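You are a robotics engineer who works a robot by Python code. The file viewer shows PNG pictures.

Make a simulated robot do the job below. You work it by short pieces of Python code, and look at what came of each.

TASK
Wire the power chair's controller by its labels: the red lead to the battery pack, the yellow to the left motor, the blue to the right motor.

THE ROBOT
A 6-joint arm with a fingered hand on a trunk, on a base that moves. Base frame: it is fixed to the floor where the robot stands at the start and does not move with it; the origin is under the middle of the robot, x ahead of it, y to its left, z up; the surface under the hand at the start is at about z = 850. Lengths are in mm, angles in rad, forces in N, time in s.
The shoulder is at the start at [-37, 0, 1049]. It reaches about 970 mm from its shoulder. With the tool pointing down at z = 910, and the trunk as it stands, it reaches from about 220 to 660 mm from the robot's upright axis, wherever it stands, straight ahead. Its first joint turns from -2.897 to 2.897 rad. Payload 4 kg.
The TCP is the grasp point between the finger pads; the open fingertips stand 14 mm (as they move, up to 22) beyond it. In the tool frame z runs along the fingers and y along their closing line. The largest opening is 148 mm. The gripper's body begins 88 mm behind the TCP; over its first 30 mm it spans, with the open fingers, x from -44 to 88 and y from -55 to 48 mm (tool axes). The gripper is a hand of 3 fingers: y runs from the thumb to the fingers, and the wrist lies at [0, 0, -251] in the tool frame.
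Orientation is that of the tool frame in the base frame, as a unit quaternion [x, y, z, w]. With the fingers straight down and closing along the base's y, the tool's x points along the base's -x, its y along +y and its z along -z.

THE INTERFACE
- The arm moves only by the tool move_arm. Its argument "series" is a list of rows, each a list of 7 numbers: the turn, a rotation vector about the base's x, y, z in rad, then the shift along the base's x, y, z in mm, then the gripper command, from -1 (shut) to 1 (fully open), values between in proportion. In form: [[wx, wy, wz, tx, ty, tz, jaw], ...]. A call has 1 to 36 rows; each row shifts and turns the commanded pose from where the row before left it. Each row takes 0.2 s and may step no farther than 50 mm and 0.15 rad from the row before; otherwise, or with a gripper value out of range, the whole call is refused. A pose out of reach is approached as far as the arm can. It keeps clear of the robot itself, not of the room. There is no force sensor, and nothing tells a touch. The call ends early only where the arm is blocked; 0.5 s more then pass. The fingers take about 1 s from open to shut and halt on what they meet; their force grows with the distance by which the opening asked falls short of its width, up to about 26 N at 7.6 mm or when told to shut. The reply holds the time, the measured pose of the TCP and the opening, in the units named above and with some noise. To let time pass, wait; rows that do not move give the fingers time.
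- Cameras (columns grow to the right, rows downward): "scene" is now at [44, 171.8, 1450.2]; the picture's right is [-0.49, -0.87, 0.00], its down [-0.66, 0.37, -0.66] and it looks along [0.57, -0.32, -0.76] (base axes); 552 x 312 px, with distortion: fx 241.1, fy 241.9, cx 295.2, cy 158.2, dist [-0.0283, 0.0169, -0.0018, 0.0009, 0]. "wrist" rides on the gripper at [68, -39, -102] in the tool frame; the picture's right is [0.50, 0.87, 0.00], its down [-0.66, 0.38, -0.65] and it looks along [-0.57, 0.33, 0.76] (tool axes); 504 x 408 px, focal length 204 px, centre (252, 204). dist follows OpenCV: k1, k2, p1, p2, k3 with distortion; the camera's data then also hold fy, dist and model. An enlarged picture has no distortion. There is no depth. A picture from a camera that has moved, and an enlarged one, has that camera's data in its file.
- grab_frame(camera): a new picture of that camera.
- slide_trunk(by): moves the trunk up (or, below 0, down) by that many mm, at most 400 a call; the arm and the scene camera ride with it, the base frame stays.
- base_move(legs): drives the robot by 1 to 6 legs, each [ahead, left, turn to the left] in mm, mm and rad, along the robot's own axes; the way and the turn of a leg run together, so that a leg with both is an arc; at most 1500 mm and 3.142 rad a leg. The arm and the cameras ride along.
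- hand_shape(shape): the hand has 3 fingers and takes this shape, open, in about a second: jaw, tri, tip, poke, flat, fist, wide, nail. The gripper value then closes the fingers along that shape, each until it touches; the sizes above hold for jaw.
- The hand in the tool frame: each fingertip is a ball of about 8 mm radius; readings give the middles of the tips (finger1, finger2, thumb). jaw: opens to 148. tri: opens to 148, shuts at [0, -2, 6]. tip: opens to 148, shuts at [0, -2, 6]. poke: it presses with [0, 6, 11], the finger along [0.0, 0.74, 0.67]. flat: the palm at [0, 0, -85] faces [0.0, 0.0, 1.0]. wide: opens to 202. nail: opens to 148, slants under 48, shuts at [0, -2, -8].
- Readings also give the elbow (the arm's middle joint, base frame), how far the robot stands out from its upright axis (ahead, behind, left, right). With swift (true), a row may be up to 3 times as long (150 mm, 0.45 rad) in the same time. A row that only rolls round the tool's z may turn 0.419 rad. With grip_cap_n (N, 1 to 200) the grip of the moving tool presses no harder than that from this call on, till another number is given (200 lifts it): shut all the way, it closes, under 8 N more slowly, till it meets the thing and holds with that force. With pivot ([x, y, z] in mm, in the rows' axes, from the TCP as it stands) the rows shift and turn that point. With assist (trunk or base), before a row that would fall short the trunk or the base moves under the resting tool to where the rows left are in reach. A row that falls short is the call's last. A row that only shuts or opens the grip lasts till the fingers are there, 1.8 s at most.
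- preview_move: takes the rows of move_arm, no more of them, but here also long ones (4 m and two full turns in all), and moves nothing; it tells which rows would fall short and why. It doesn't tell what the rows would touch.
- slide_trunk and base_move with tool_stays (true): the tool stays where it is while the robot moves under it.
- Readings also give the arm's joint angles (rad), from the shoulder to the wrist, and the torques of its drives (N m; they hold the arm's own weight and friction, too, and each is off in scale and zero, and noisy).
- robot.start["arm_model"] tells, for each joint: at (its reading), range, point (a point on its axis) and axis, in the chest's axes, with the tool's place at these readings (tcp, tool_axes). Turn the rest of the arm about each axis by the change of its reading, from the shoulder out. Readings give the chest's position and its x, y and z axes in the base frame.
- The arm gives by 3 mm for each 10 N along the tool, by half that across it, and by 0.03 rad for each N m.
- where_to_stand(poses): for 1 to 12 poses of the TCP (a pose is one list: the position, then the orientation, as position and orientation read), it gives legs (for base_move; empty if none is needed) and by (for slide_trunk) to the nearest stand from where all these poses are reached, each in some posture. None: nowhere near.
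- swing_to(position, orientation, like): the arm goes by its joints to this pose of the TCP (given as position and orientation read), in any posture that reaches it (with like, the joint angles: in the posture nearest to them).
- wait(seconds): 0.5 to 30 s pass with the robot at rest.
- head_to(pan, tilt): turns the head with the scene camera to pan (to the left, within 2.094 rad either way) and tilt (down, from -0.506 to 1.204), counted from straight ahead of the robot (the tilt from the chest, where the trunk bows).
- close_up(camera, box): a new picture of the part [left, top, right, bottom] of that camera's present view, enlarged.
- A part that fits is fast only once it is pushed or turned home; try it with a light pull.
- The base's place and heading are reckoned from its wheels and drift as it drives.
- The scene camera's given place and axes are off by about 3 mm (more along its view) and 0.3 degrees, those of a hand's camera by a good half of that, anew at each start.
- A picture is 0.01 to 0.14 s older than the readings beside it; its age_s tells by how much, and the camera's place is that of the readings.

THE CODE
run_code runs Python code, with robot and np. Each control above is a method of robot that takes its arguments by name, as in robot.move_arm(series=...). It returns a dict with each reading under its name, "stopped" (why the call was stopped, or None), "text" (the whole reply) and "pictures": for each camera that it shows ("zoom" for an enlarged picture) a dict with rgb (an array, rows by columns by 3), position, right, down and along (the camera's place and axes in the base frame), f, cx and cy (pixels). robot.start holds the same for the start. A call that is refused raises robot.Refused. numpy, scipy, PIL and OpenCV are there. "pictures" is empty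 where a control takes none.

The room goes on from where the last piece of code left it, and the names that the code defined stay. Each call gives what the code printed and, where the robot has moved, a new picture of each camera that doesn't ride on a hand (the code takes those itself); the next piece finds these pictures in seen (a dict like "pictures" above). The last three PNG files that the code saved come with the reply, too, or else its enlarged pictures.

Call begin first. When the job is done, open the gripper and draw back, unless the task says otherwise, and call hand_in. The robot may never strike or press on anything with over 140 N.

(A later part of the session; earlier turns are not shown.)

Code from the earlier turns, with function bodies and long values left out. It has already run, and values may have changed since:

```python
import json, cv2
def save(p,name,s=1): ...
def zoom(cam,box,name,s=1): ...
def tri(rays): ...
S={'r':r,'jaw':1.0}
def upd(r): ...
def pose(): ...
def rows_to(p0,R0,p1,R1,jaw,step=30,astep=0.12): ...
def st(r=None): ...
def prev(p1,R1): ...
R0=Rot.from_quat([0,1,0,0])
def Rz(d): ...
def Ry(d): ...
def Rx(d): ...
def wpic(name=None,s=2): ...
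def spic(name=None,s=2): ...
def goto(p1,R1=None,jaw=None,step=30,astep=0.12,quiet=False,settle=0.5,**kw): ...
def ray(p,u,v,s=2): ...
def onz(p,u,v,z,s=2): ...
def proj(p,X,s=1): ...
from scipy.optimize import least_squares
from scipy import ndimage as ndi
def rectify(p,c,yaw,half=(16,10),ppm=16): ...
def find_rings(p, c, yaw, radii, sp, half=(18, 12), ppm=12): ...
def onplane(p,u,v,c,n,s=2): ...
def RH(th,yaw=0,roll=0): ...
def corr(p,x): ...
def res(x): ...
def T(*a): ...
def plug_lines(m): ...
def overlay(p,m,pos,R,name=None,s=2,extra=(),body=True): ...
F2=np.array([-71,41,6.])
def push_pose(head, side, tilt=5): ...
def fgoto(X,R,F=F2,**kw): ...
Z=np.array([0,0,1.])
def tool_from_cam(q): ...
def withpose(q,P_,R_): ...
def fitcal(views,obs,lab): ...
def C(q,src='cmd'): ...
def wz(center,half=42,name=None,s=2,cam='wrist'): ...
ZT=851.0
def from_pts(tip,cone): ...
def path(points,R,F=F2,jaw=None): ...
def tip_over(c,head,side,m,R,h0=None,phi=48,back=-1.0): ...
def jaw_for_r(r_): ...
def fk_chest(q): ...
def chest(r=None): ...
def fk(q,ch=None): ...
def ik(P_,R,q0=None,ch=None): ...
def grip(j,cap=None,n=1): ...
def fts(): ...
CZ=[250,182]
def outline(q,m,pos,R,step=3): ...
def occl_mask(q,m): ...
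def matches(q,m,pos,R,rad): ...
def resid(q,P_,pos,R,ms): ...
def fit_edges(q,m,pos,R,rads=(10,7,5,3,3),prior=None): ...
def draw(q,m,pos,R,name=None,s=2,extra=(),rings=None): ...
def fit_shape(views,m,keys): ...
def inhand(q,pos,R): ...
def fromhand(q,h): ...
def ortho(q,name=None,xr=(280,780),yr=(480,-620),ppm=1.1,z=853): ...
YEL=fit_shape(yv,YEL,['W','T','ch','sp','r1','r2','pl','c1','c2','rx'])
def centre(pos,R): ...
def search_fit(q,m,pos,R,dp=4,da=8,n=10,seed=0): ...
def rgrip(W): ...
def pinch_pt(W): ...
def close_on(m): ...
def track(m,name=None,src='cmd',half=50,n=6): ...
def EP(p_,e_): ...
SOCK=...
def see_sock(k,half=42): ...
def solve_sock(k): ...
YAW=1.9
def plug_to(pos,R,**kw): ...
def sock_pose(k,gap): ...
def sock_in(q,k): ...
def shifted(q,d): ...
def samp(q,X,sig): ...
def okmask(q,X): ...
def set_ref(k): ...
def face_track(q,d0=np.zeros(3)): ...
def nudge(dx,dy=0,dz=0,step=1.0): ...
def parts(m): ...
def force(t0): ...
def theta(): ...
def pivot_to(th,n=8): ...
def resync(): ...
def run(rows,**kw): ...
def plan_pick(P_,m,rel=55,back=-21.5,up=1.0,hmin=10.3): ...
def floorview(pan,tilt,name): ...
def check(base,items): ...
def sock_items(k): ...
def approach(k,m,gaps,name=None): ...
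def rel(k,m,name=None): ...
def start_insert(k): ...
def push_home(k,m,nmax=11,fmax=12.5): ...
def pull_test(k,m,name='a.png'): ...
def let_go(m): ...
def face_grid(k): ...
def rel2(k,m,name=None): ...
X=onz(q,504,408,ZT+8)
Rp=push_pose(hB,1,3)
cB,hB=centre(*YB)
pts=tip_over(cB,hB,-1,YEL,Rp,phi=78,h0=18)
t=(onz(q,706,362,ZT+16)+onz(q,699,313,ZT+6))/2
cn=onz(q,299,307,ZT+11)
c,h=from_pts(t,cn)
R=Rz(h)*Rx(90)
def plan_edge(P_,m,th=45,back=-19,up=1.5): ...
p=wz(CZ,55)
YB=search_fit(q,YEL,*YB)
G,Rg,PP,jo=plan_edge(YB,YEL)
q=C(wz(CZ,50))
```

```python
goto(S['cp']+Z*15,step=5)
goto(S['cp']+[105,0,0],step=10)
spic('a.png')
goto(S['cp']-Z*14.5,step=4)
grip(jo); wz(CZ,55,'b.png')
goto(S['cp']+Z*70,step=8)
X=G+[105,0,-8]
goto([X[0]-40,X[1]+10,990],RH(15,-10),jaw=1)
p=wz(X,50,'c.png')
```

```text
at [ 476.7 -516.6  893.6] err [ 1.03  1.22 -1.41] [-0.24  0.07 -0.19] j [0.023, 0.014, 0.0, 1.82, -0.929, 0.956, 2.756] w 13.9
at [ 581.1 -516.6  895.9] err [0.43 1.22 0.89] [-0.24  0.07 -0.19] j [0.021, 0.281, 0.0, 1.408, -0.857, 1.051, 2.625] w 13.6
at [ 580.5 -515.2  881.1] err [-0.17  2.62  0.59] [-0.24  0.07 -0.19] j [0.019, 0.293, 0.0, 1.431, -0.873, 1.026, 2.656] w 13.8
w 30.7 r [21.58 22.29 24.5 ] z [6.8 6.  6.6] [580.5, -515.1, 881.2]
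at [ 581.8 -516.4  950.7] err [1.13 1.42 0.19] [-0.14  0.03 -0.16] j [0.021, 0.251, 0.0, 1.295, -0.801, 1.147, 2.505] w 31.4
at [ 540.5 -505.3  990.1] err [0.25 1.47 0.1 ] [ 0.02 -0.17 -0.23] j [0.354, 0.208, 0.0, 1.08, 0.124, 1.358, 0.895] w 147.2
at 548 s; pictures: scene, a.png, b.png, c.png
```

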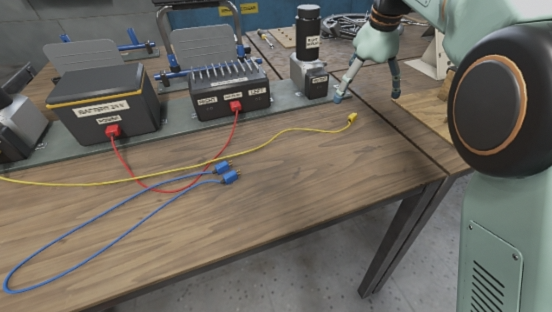

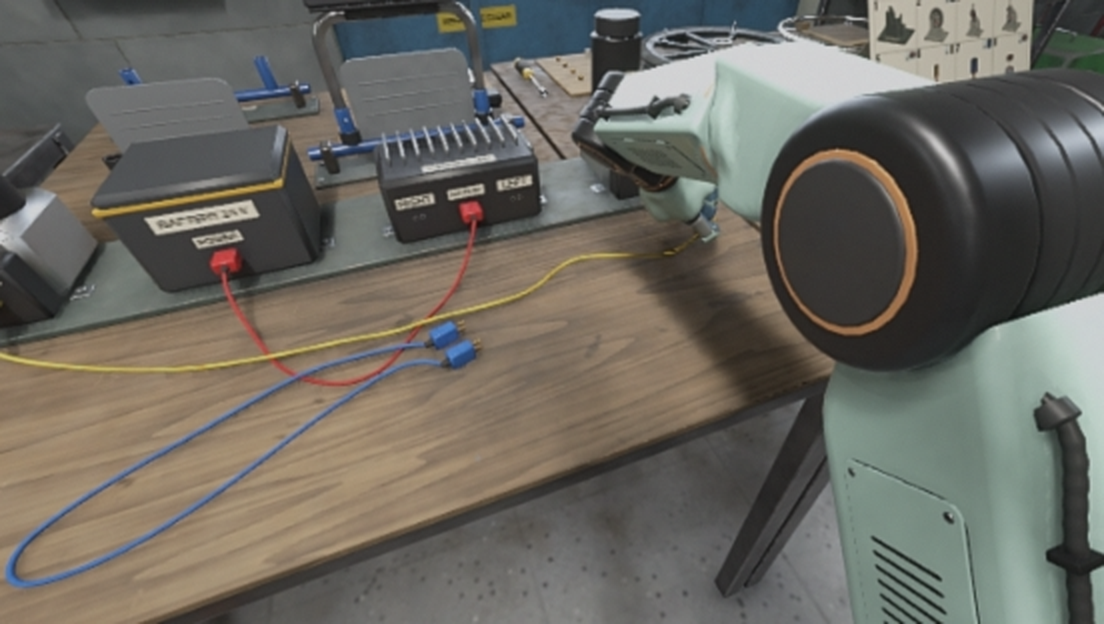

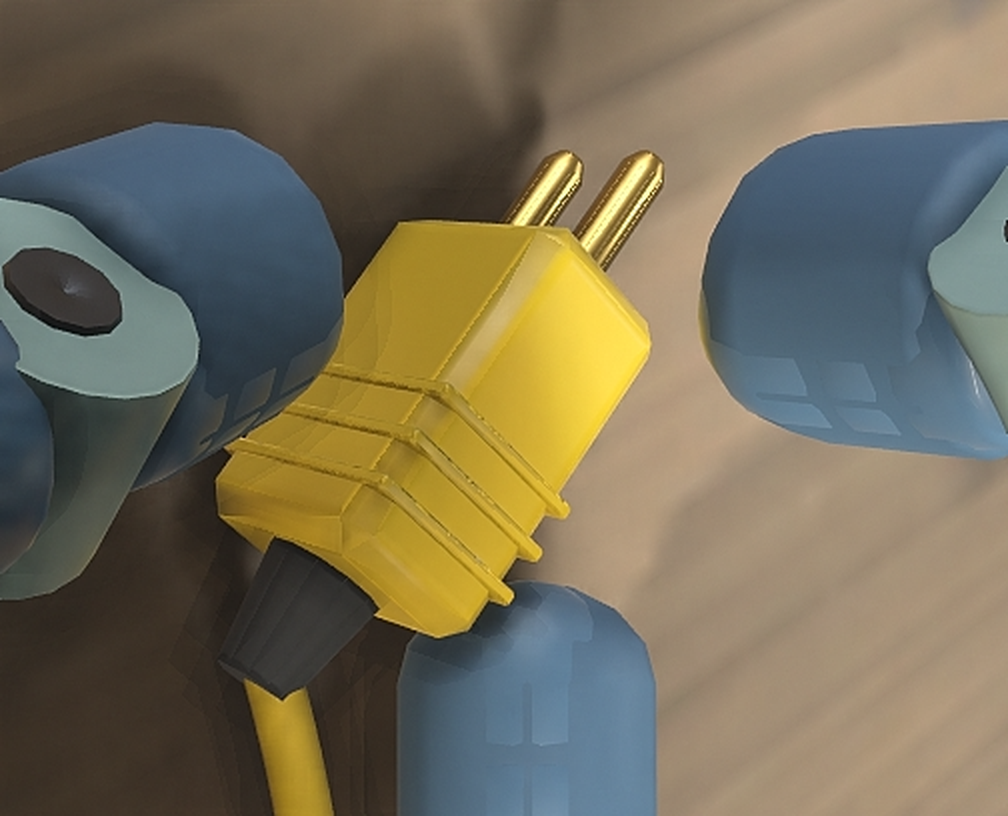

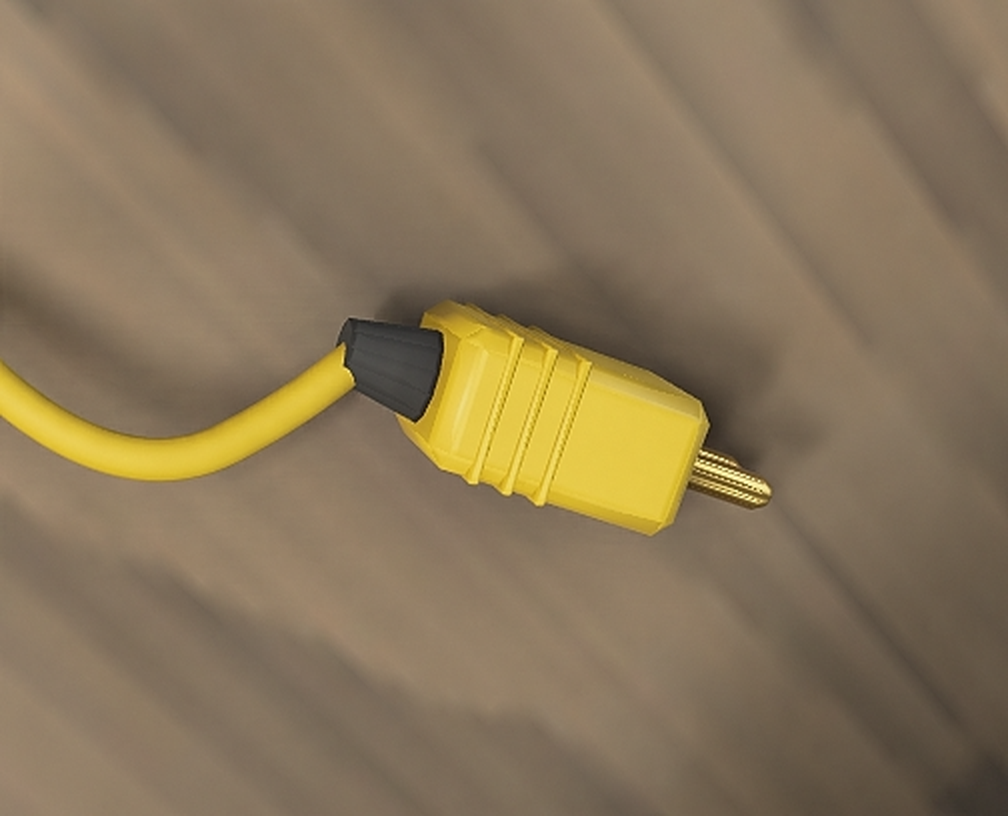

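```python
q=C(p); t=onz(q,771,495,ZT+16)-Z*5; cn=onz(q,345,342,ZT+11); c,h=from_pts(t,cn); R=Rz(h)*Rx(90)
YB=search_fit(q,YEL,t-R.apply([12,0,0]),R)
cB,hB=centre(*YB); print(cB,hB)
Rp=push_pose(hB,-1,4); pts=tip_over(cB,hB,1,YEL,Rp,phi=84,h0=17,back=-2)
print(ik(pts[0]-Rp.apply(F2),Rp,[0.4,0.3,0,1.2,0,1.4,-1.9]))
fgoto(pts[0]+Z*100,Rp,astep=0.14); fgoto(pts[0]+Z*35,Rp,step=15)
q=C(wz(cB+Z*11,50)); Y2=search_fit(q,YEL,*YB); draw(q,YEL,*Y2,'a.png',extra=[pts[0]]); wpic('b.png');
```

```text
len 51.86213655602665 head -61.22453011447801 centre [ 582.11 -523.74  862.  ]
fit [ 589.01 -537.28  861.01] [-60.8    0.51  90.36] (212, 0.14, 0.92)
[ 581.7  -524.19  851.  ] -60.800105188791306
(array([ 0.45,  0.38,  0.  ,  1.12,  0.05,  1.47, -1.99]), np.float64(1.4724233359341807e-13))
at [ 493.1 -569.4  975.9] err [-0.01  2.01 -0.8 ] [-0.09 -0.15 -0.11] j [0.463, 0.414, 0.0, 0.773, 0.052, 1.773, -1.984] w 147.2
at [ 494.5 -569.5  910.4] err [ 1.39  1.91 -1.3 ] [-0.1  -0.16 -0.23] j [0.45, 0.372, 0.0, 1.033, 0.049, 1.555, -1.983] w 147.2
fit [ 589.32 -536.72  862.11] [-60.42   0.38  90.27] (312, 0.24, 0.98)
at 554 s; pictures: scene, a.png, b.png
```

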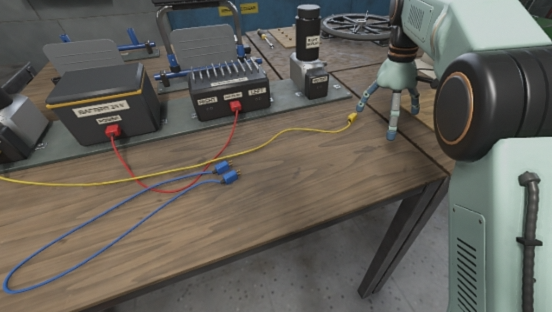

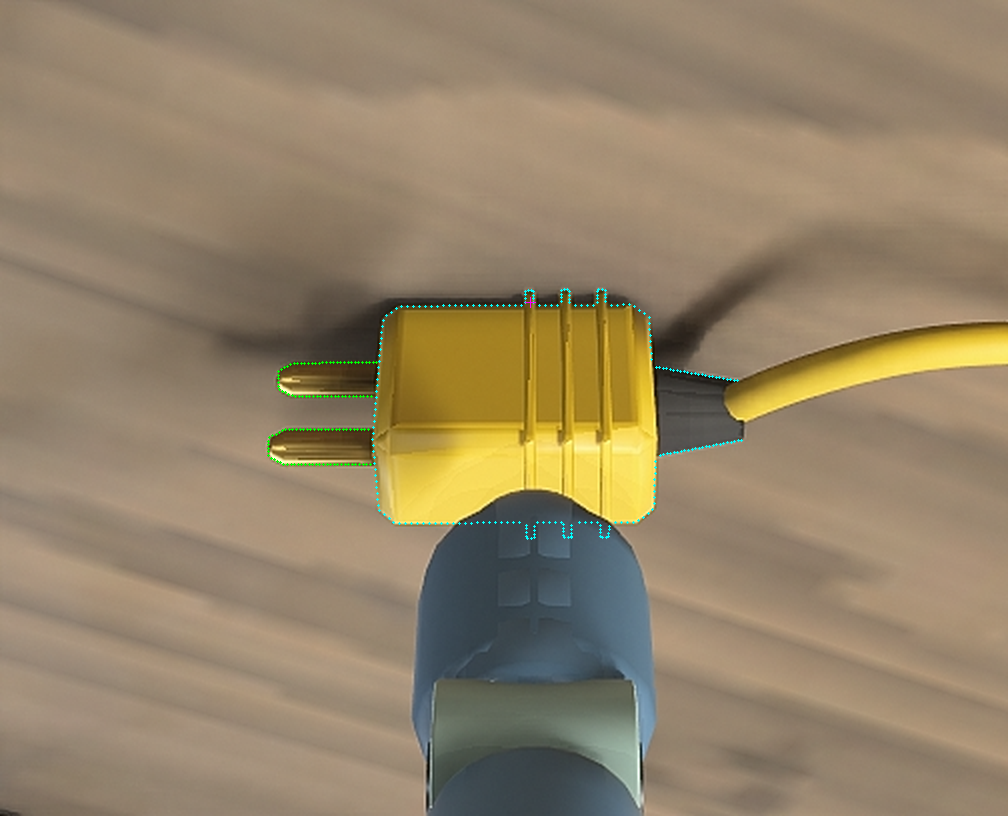

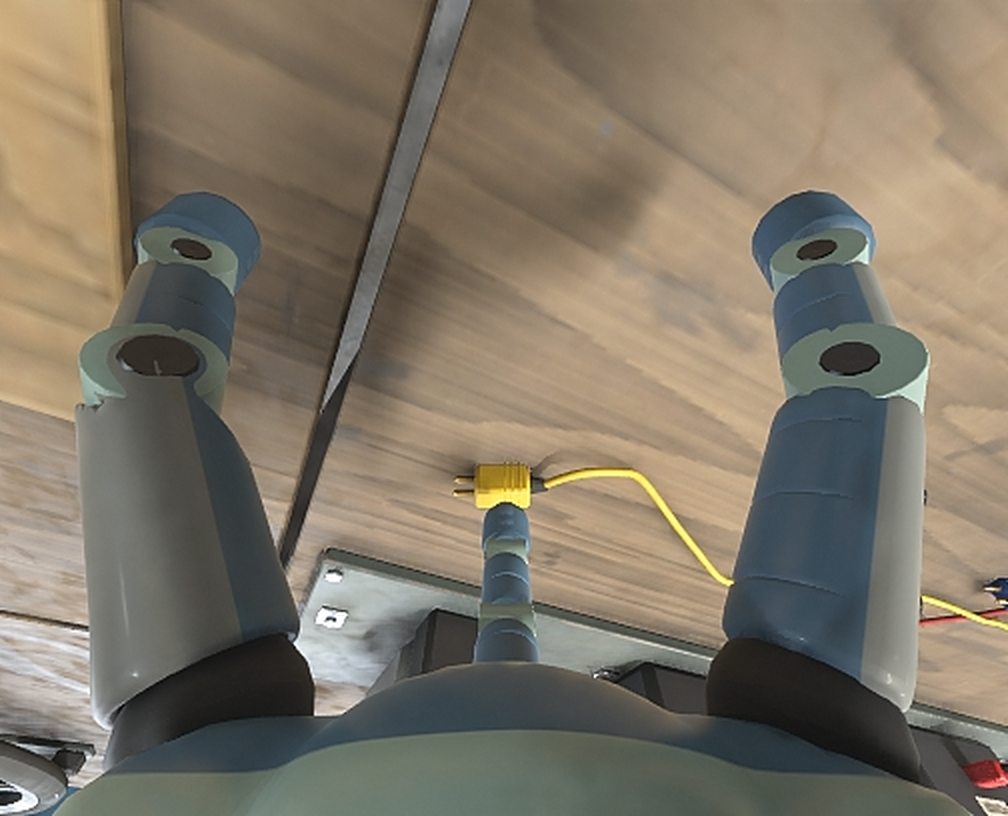

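```python
YB=Y2; cB,hB=centre(*YB); pts=tip_over(cB,hB,1,YEL,Rp,phi=84,h0=17,back=-2)
fgoto(pts[0],Rp,step=6)
path(pts[1:7],Rp); wz(cB+Z*11,60,'a.png')
path(pts[7:11],Rp); wz(cB+Z*11,60,'b.png')
path(pts[11:],Rp); wz(cB+Z*11+Rz(hB).apply([0,15,0]),60,'c.png');
```

```text
at [ 493.5 -568.3  877.1] err [0.12 2.72 0.4 ] [-0.1  -0.16 -0.23] j [0.44, 0.37, 0.0, 1.133, 0.047, 1.457, -1.977] w 147.2
at 562 s; pictures: scene, a.png, b.png, c.png
```

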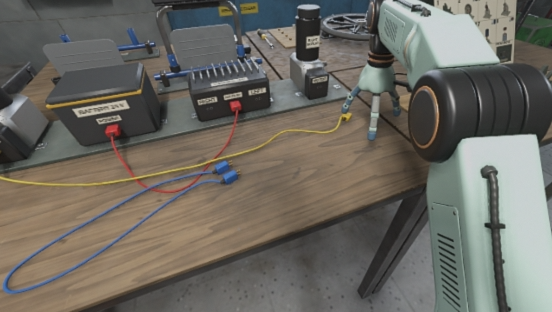

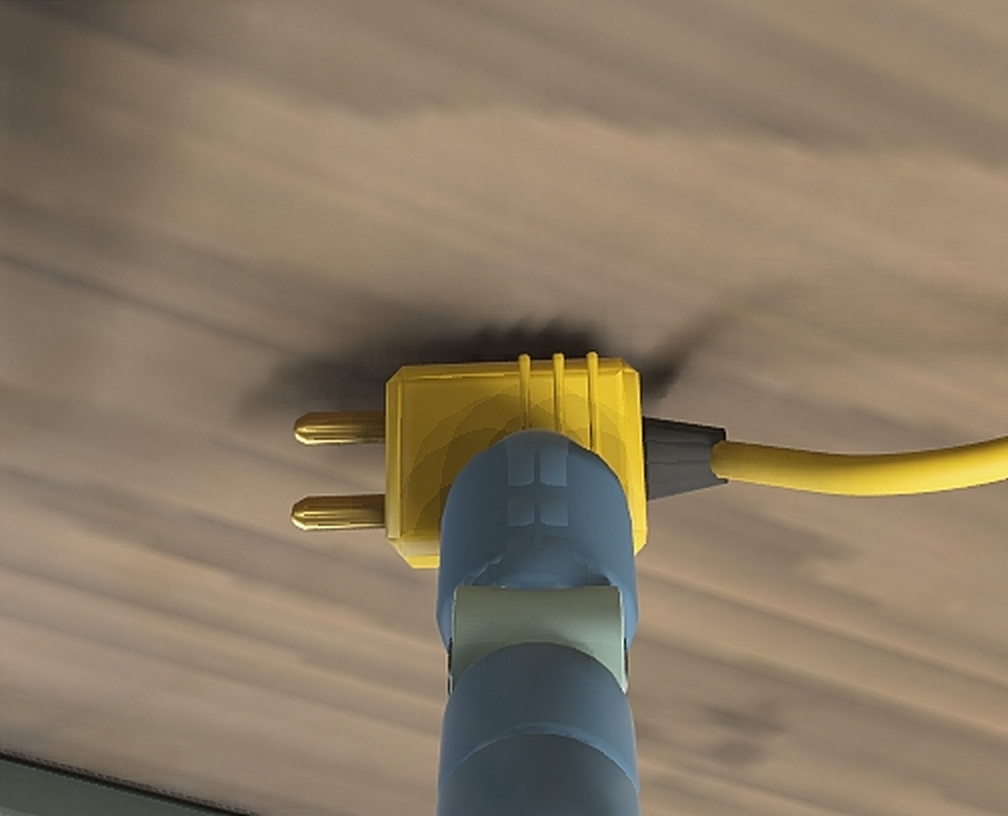

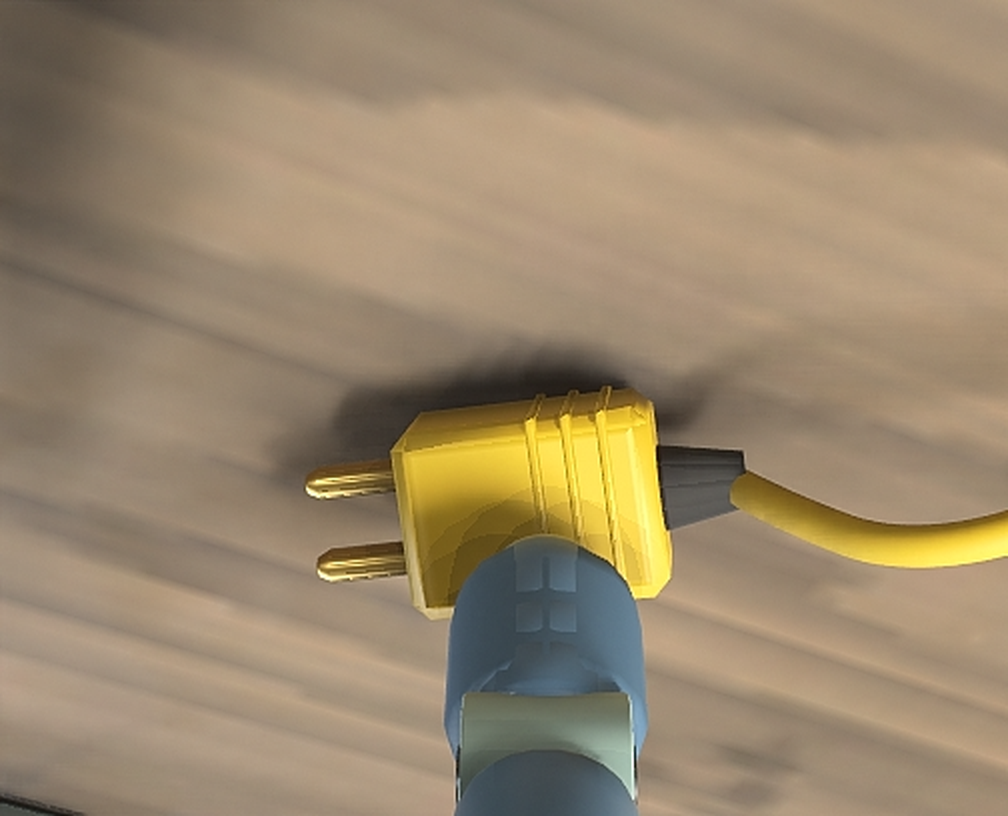

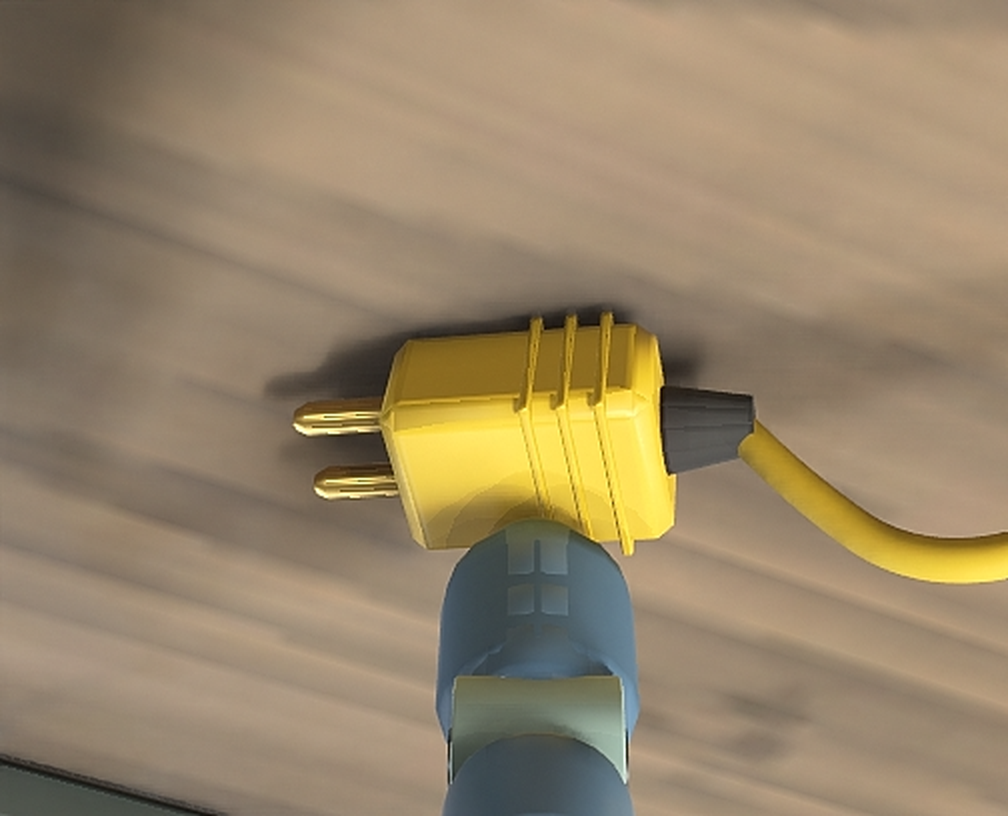

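```python
goto(S['cp']+Z*8,step=1.5); X=cB+Z*7.5+Rz(hB).apply([0,19,0]); wz(X,60,'a.png')
goto(S['cp']+Z*25,step=5); upd(robot.wait(seconds=2)); p=wz(X,50); q=C(p)
YB=search_fit(q,YEL,X+Rz(hB).apply([15,0,0]),Rz(hB+5)); draw(q,YEL,*YB,'b.png');
```

```text
at [ 531.6 -547.3  895.8] err [ 0.07  2.06 -0.36] [-0.09 -0.04 -0.11] j [0.38, 0.475, 0.0, 0.888, 0.037, 1.595, -1.911] w 147.2
at [ 530.8 -546.5  920.7] err [-0.73  2.86 -0.46] [-0.09 -0.04 -0.11] j [0.384, 0.487, 0.0, 0.794, 0.037, 1.676, -1.913] w 147.2
fit [ 606.1  -525.39  859.87] [-50.59   5.31   4.92] (336, 0.18, 0.99)
at 568 s; pictures: scene, a.png, b.png
```

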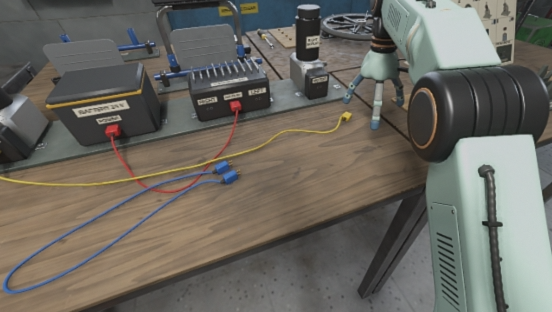

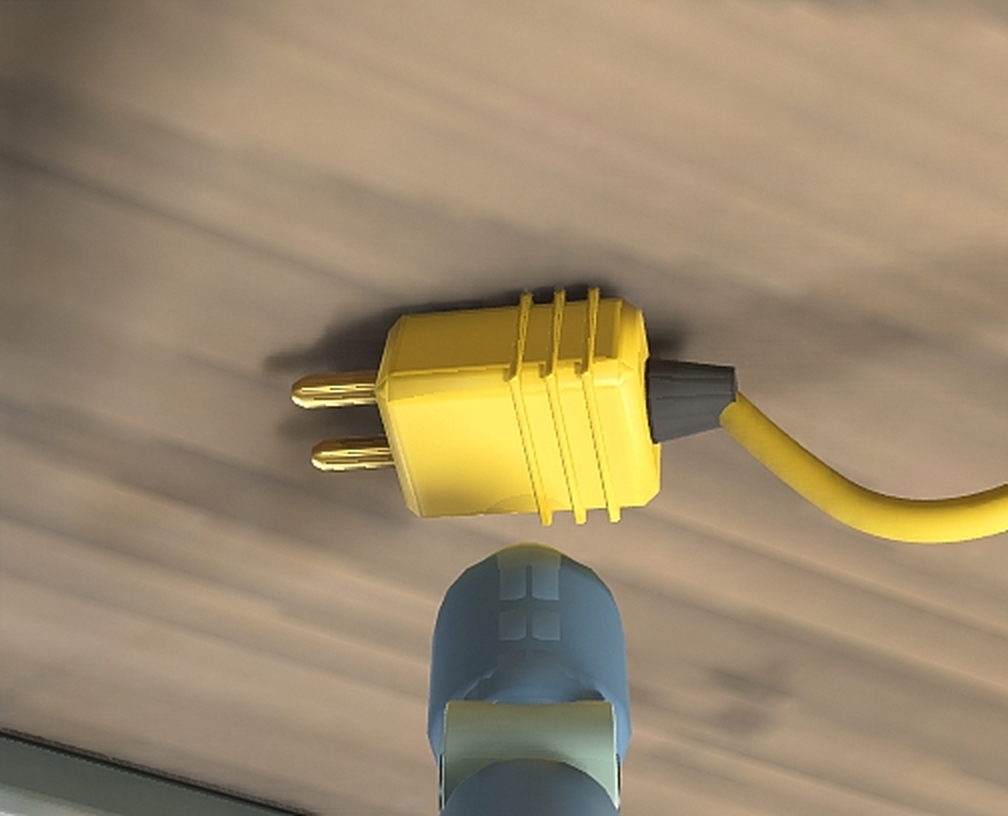

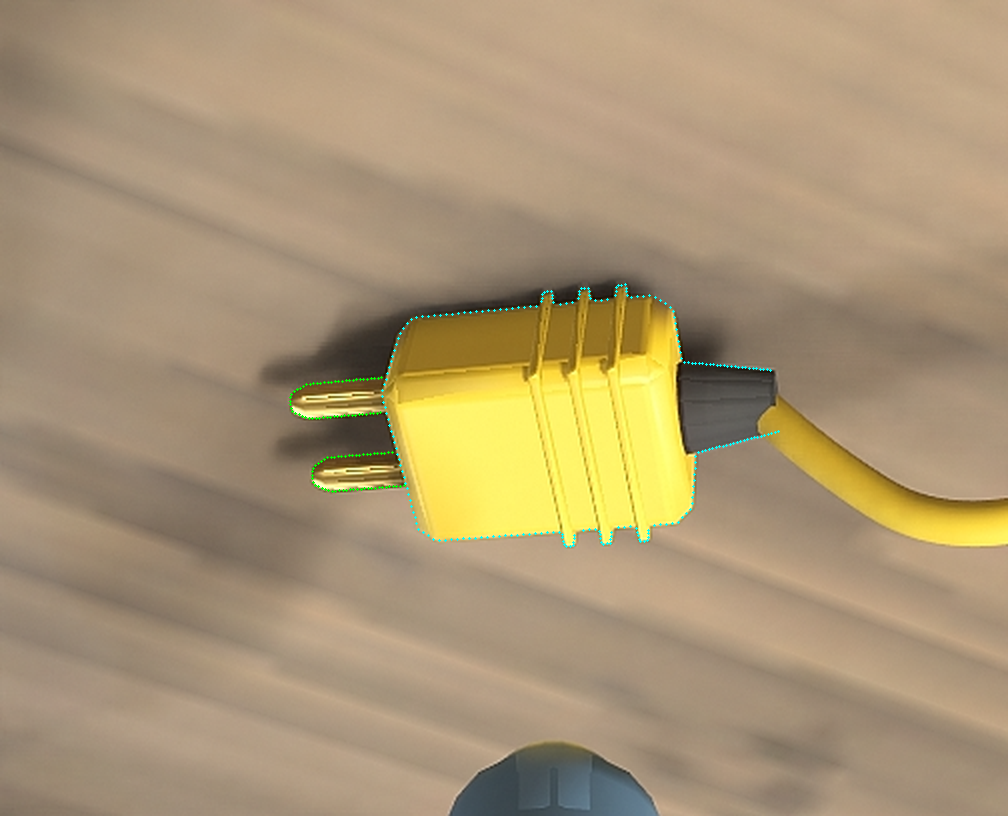

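```python
PP=pinch_pt(YEL['W'])
check((-50,-100),sock_items('cL')[:2]+[('pickYB',[593,-510,862],RH(48,-50.6))])
goto([470,-520,990],Rz(-60)*R0,step=20)
goto([490,-500,1000],RH(30,-10))
r=upd(robot.base_move(legs=[[-20,250,-0.015]])); st(); upd(robot.wait(seconds=0.5)); resync()
upd(robot.head_to(pan=-0.6,tilt=0.7))
goto([600,-280,965],RH(48,2))
for k in ('cL','cR'):
    q=C(wz(SOCK[k]['c'],42)); c,c2,sc=sock_in(q,k)
    if sc>0.7: SOCK[k]['c']=c2
wpic('a.png');
```

```text
base (-50, -100)
   cL57 [ 0.42  0.22  0.    1.59  1.31  0.42 -0.39] 0.0
   cL57 [ 0.38  0.35  0.    1.38  1.1   0.42 -0.16] 0.0
   pickYB [ 0.53  0.46  0.    1.24 -0.43  0.49  1.79] 0.0
at [ 470.7 -517.5  988.9] err [ 0.7  2.5 -1.1] [-0.04  0.16 -0.26] j [0.414, 0.223, 0.0, 1.04, 0.096, 1.651, -0.901] w 147.2
at [ 489.7 -497.8  998.7] err [-0.3  2.2 -1.3] [0.01 0.04 0.16] j [0.414, -0.119, 0.0, 1.59, 0.239, 0.937, 0.766] w 147.2
t 577.5 p [466.5, -256.3, 998.8] q [0.952, 0.161, 0.243, 0.091] w 147.2 j [0.414, -0.119, 0.0, 1.59, 0.239, 0.937, 0.766] base [-51.8, -99.2, 0.003] trunk [-7.0, 310.0]
resync [ 466.56 -257.71  997.8 ]
at [ 600.2 -278.6  966.5] err [0.2 1.4 1.5] [-0.09  0.04 -0.01] j [0.44, 0.136, 0.0, 1.484, 0.747, 0.625, 0.161] w 147.2
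  rings sc 0.84 r [2.78 2.78] plane [ 704.92 -271.52  908.3 ] sp 9.79 dz -0.04 byscale [ 708.23 -272.7   905.05]
Traceback (most recent call last):
  File "code83", line 10, in <module>
    q=C(wz(SOCK[k]['c'],42)); c,c2,sc=sock_in(q,k)
                                      ~~~~~~~^^^^^
  File "code48", line 3, in sock_in
    s=SOCK[k]; o,rad,sc,im=find_rings(q,s['c'],YAW,s['rad'],s['sp'],half=(16,10))
                           ~~~~~~~~~~^^^^^^^^^^^^^^^^^^^^^^^^^^^^^^^^^^^^^^^^^^^^
  File "code10", line 31, in find_rings
    f=least_squares(lambda q:np.hypot(*(pts-q[:2]).T)-q[2],[*cc,rr],loss='soft_l1',f_scale=0.5)
  File "code10", line 31, in <lambda>
    f=least_squares(lambda q:np.hypot(*(pts-q[:2]).T)-q[2],[*cc,rr],loss='soft_l1',f_scale=0.5)
                                        ~~~^~~~~~
ValueError: operands could not be broadcast together with shapes (0,) (2,)
at 582 s; pictures: scene, 1061_zoom.png, 1063_zoom.png
```

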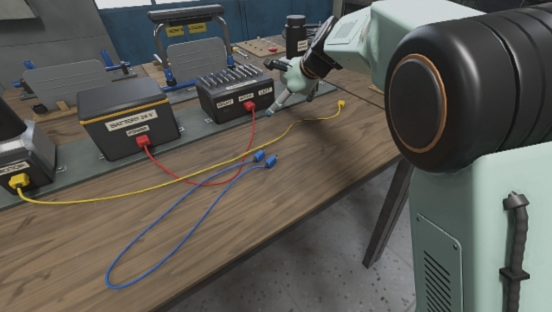

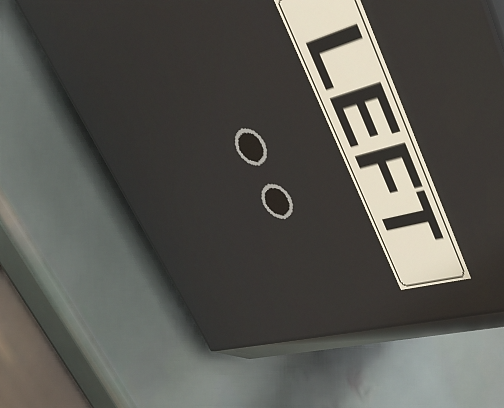

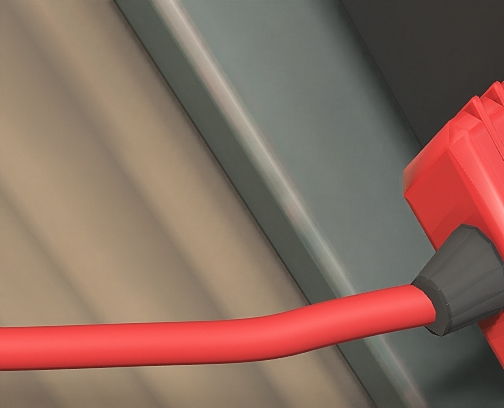

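```python
def face_yaw(k):
    c=SOCK[k]['c']; q=C(wz(c+Z*18,52)); ey=Rz(YAW).apply([0,1,0]); g=cv2.GaussianBlur(q['rgb'].astype('f4').mean(2),(0,0),0.8); out=[]
    for z0,z1,sg in ((8,17,1),(21,32,-1)):
        pts=[]
        for y in np.linspace(-17,17,35):
            zs=np.arange(z0,z1,0.03)[::sg]; X=c+y*ey+zs[:,None]*Z; uv=proj(q,X)
            if uv.min()<2 or uv[:,0].max()>501 or uv[:,1].max()>405: continue
            v=ndi.map_coordinates(g,[uv[:,1]-.5,uv[:,0]-.5],order=1); th=(v[:15].mean()+v.max())/2
            if v.max()-v[:15].mean()<50: continue
            i=np.argmax(v>th); pts.append(onz(q,uv[i,0],uv[i,1],c[2]+19,1))
        pts=np.array(pts)
        if len(pts)>15:
            f=least_squares(lambda a:pts[:,0]-a[0]-a[1]*(pts[:,1]-c[1]),[c[0],0],loss='soft_l1',f_scale=0.05); out.append(-np.degrees(np.arctan(f.x[1])))
    return out
print(face_yaw('cL'))
goto([610,-300,950],RH(40,-10)); print(face_yaw('cL'))
G,Rg,PP,jo=plan_pick(YB,YEL,rel=53); YB=(YB[0]+[3,1,0],YB[1])
fgoto(G+Z*90,Rg,PP)
p=wz(YB[0],50); q=C(p); YB=search_fit(q,YEL,*YB); draw(q,YEL,*YB,'a.png'); wpic('b.png');
```

```text
[np.float64(1.9520734298787912), np.float64(2.0174560082094977)]
at [ 610.5 -299.8  951.4] err [0.5 0.2 1.4] [ 0.08 -0.31 -0.08] j [0.382, 0.211, 0.0, 1.339, 0.312, 0.684, 0.712] w 147.2
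[np.float64(2.0020367359496065)]
at [ 595.2 -507.9  963.1] err [ 1.41  2.65 -0.16] [-0.2  -0.19 -0.07] j [0.529, 0.417, 0.0, 1.052, -0.29, 0.696, 1.616] w 147.2
fit [ 607.42 -524.75  859.06] [-51.26   5.77   5.7 ] (328, 0.23, 0.88)
at 586 s; pictures: scene, a.png, b.png
```

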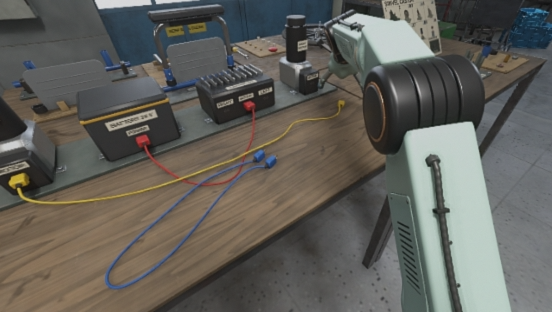

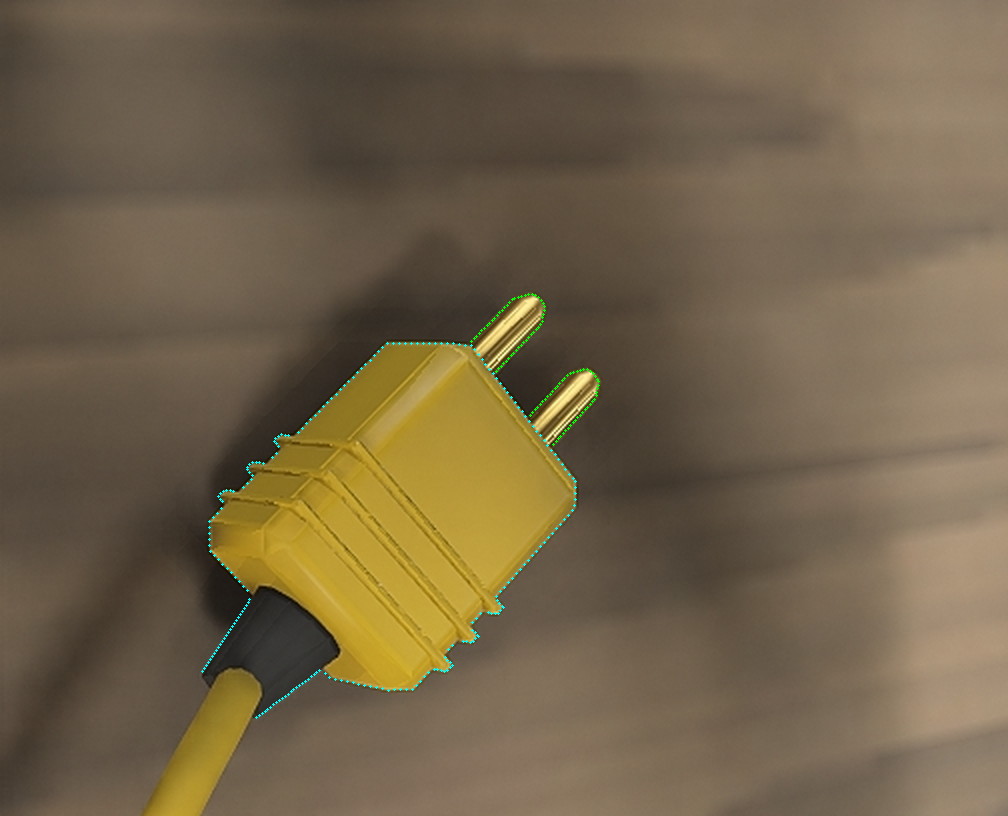

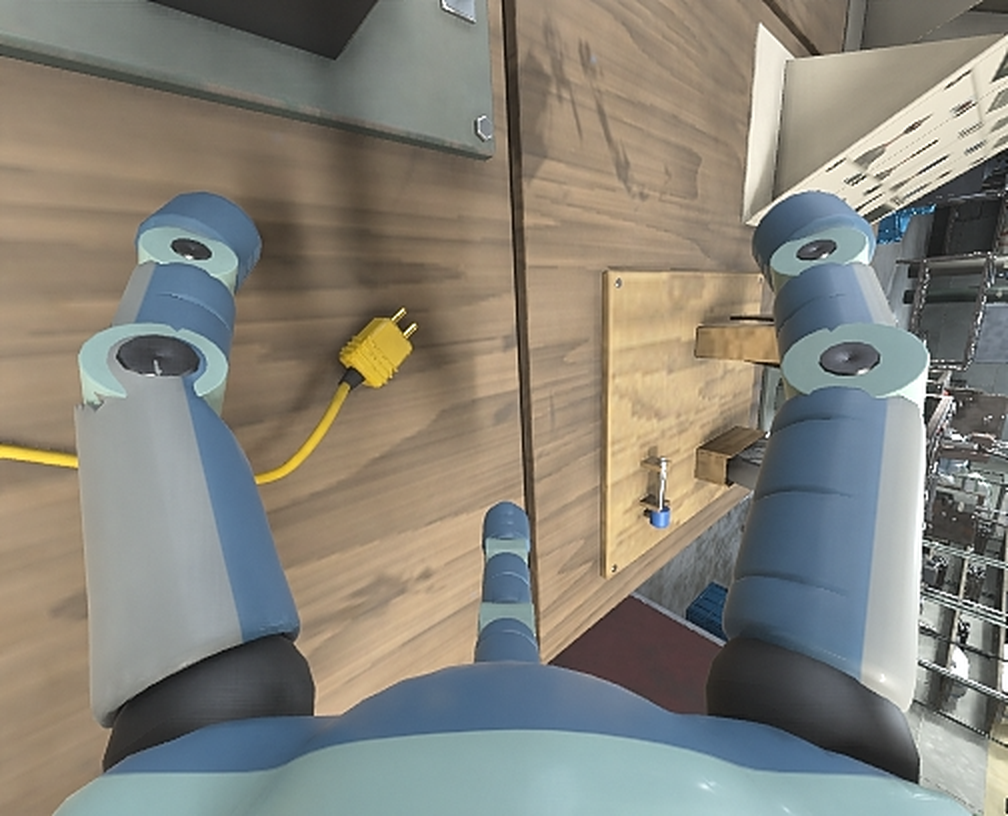

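```python
YAW=1.95
def pick(P_,m,rel=53,up=1.0):
    G,Rg,PP,jo=plan_pick(P_,m,rel=rel,up=up); grip(jo)
    fgoto(G+Z*13,Rg,PP,step=10,astep=0.05)
    q=C(wz(CZ,55)); P2=search_fit(q,m,*P_); draw(q,m,*P2,'a.png')
    if np.linalg.norm(P2[0]-P_[0])>4.5: print('fit jumped'); return None
    G,Rg,PP,jo=plan_pick(P2,m,rel=rel,up=up); print(G)
    fgoto(G,Rg,PP,step=3)
    close_on(m)
    q=C(wz(CZ,50)); S['hh']=inhand(q,*P2); track(m,'b.png')
    goto(S['cp']+Z*45,step=5)
    grip(jaw_for_r(rgrip(m['W'])-3.4),22)
    return track(m,'c.png')
pick(YB,YEL)
```

```text
w 37.1 r [26.4 25.4 25.9] z [6.1 6.3 5.9] [595.1, -507.9, 963.1]
at [ 595.  -508.4  886.9] err [-0.35  1.46  1.29] [-0.35 -0.12  0.18] j [0.508, 0.45, 0.0, 1.213, -0.415, 0.534, 1.772] w 37.1
fit [ 608.05 -524.83  859.  ] [-51.27   5.3    4.74] (290, 0.25, 0.97)
[ 594.65 -508.25  861.98]
at [ 596.1 -507.4  875. ] err [0.18 2.43 2.61] [0.02 0.17 0.19] j [0.503, 0.459, 0.0, 1.234, -0.443, 0.508, 1.805] w 37.1
w 23.9 r [11.05 18.37 20.3 ] z [1.7 4.6 5.4] [596.0, -507.5, 875.0]
w 20.7 r [ 4.61 17.66 19.3 ] z [-1.   4.7  5.5] [595.3, -506.9, 873.6]
fit [ 609.58 -525.63  858.17] [-50.01  11.17  -3.13] (227, 0.32, 0.96)
  pinch in plug [-23.06  -0.13   0.38] r [ 4.61 17.66 19.3 ]
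at [ 596.1 -508.4  919.7] err [0.18 1.43 2.31] [0.04 0.27 0.16] j [0.513, 0.436, 0.0, 1.145, -0.36, 0.607, 1.705] w 21.1
w 21.3 r [ 1.17 18.2  17.4 ] z [-2.   5.   5.3] [596.1, -508.4, 919.7]
fit [ 608.85 -525.28  901.  ] [-50.67  13.81  -0.07] (249, 0.28, 0.97)
  pinch in plug [-23.22  -0.6    0.83] r [ 1.17 18.2  17.4 ]
at 600 s; pictures: scene, a.png, b.png, c.png
```

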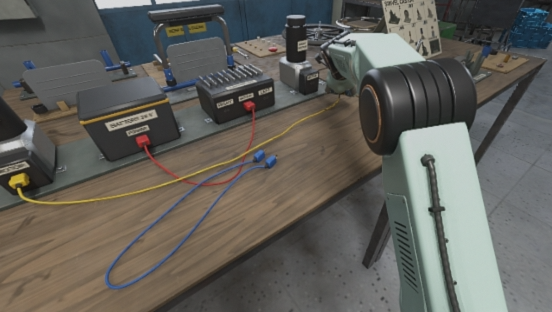

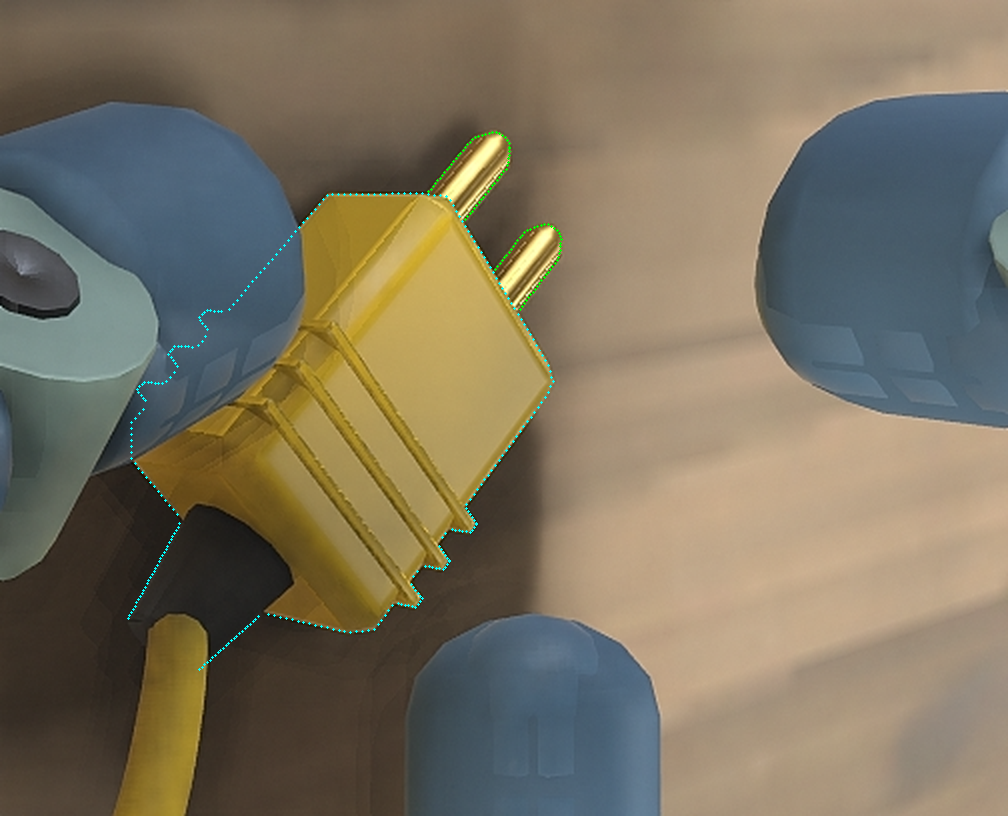

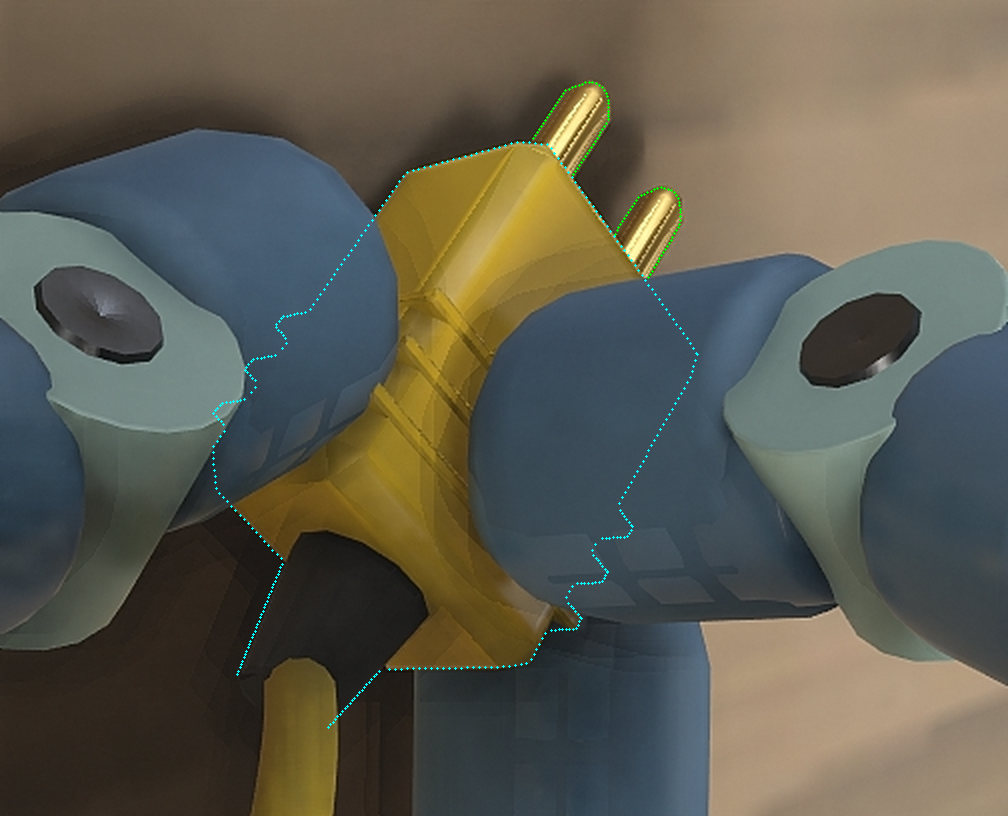

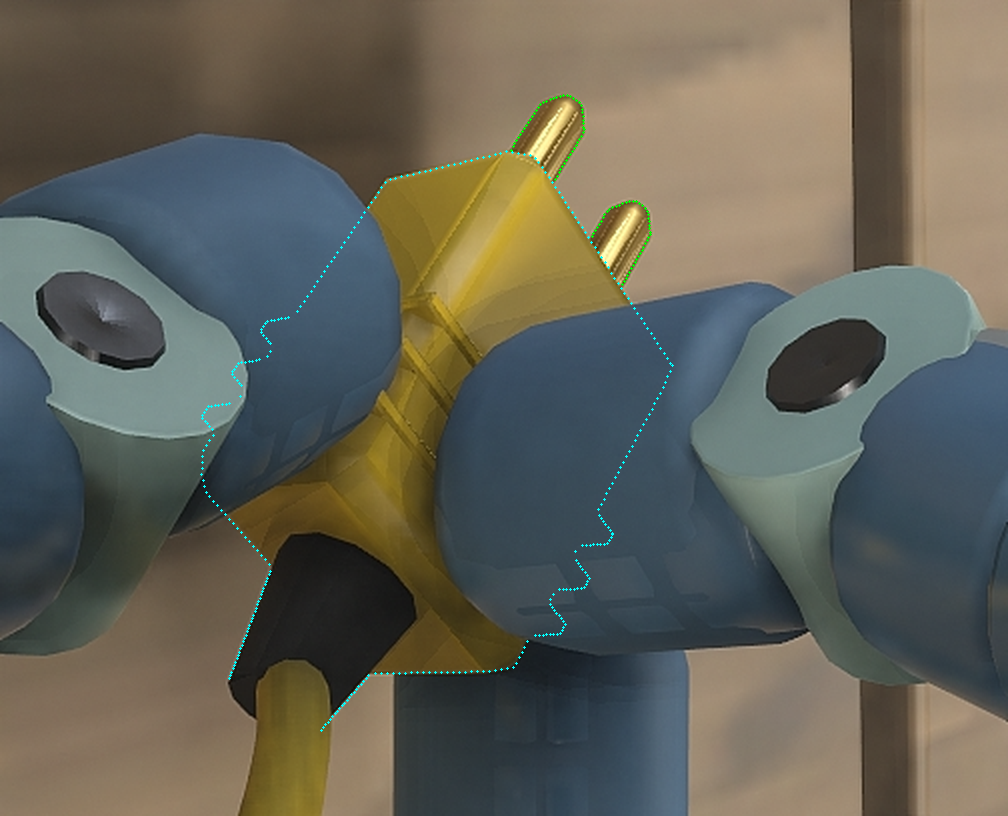

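```python
upd(robot.head_to(pan=-0.7,tilt=0.65))
plug_to([490,-500,915],Rz(-45)*Ry(22),step=10)
plug_to([470,-410,925],Rz(-5)*Ry(24),step=10,astep=0.06); wz([276,140],120,'a.png',cam='scene')
plug_to([560,-330,920],Rz(15)*Ry(20),step=10,astep=0.06); wz([276,140],120,'b.png',cam='scene')
P_,R_=sock_pose('cL',60)
plug_to(P_+[0,-5,3],R_*Ry(10),step=8,astep=0.04); wz([276,140],120,'c.png',cam='scene')
track(YEL);
```

```text
at [ 477.7 -485.3  936.5] err [0.31 2.42 2.41] [ 0.07  0.16 -0.13] j [0.661, 0.155, 0.0, 1.506, 0.038, 0.611, 1.225] w 21.0
at [ 453.6 -405.8  947.3] err [0.48 2.95 2.61] [-0.05  0.01 -0.26] j [0.801, 0.054, 0.0, 1.627, 0.747, 0.86, 0.033] w 20.9
at [ 542.7 -333.3  940.9] err [0.27 1.65 2.44] [-0.12  0.14  0.07] j [0.644, 0.192, 0.0, 1.45, 0.855, 0.949, -0.194] w 20.8
at [ 616.2 -278.1  924.6] err [1.09 3.   1.54] [0.   0.09 0.01] j [0.419, 0.182, 0.0, 1.571, 0.972, 0.487, -0.066] w 21.2
fit [ 635.7  -279.96  907.16] [ 2.38 12.86 -0.12] (225, 0.23, 0.99)
  pinch in plug [-22.89  -0.66   0.66] r [ 2.11 18.2  17.4 ]
at 615 s; pictures: scene, a.png, b.png, c.png
```

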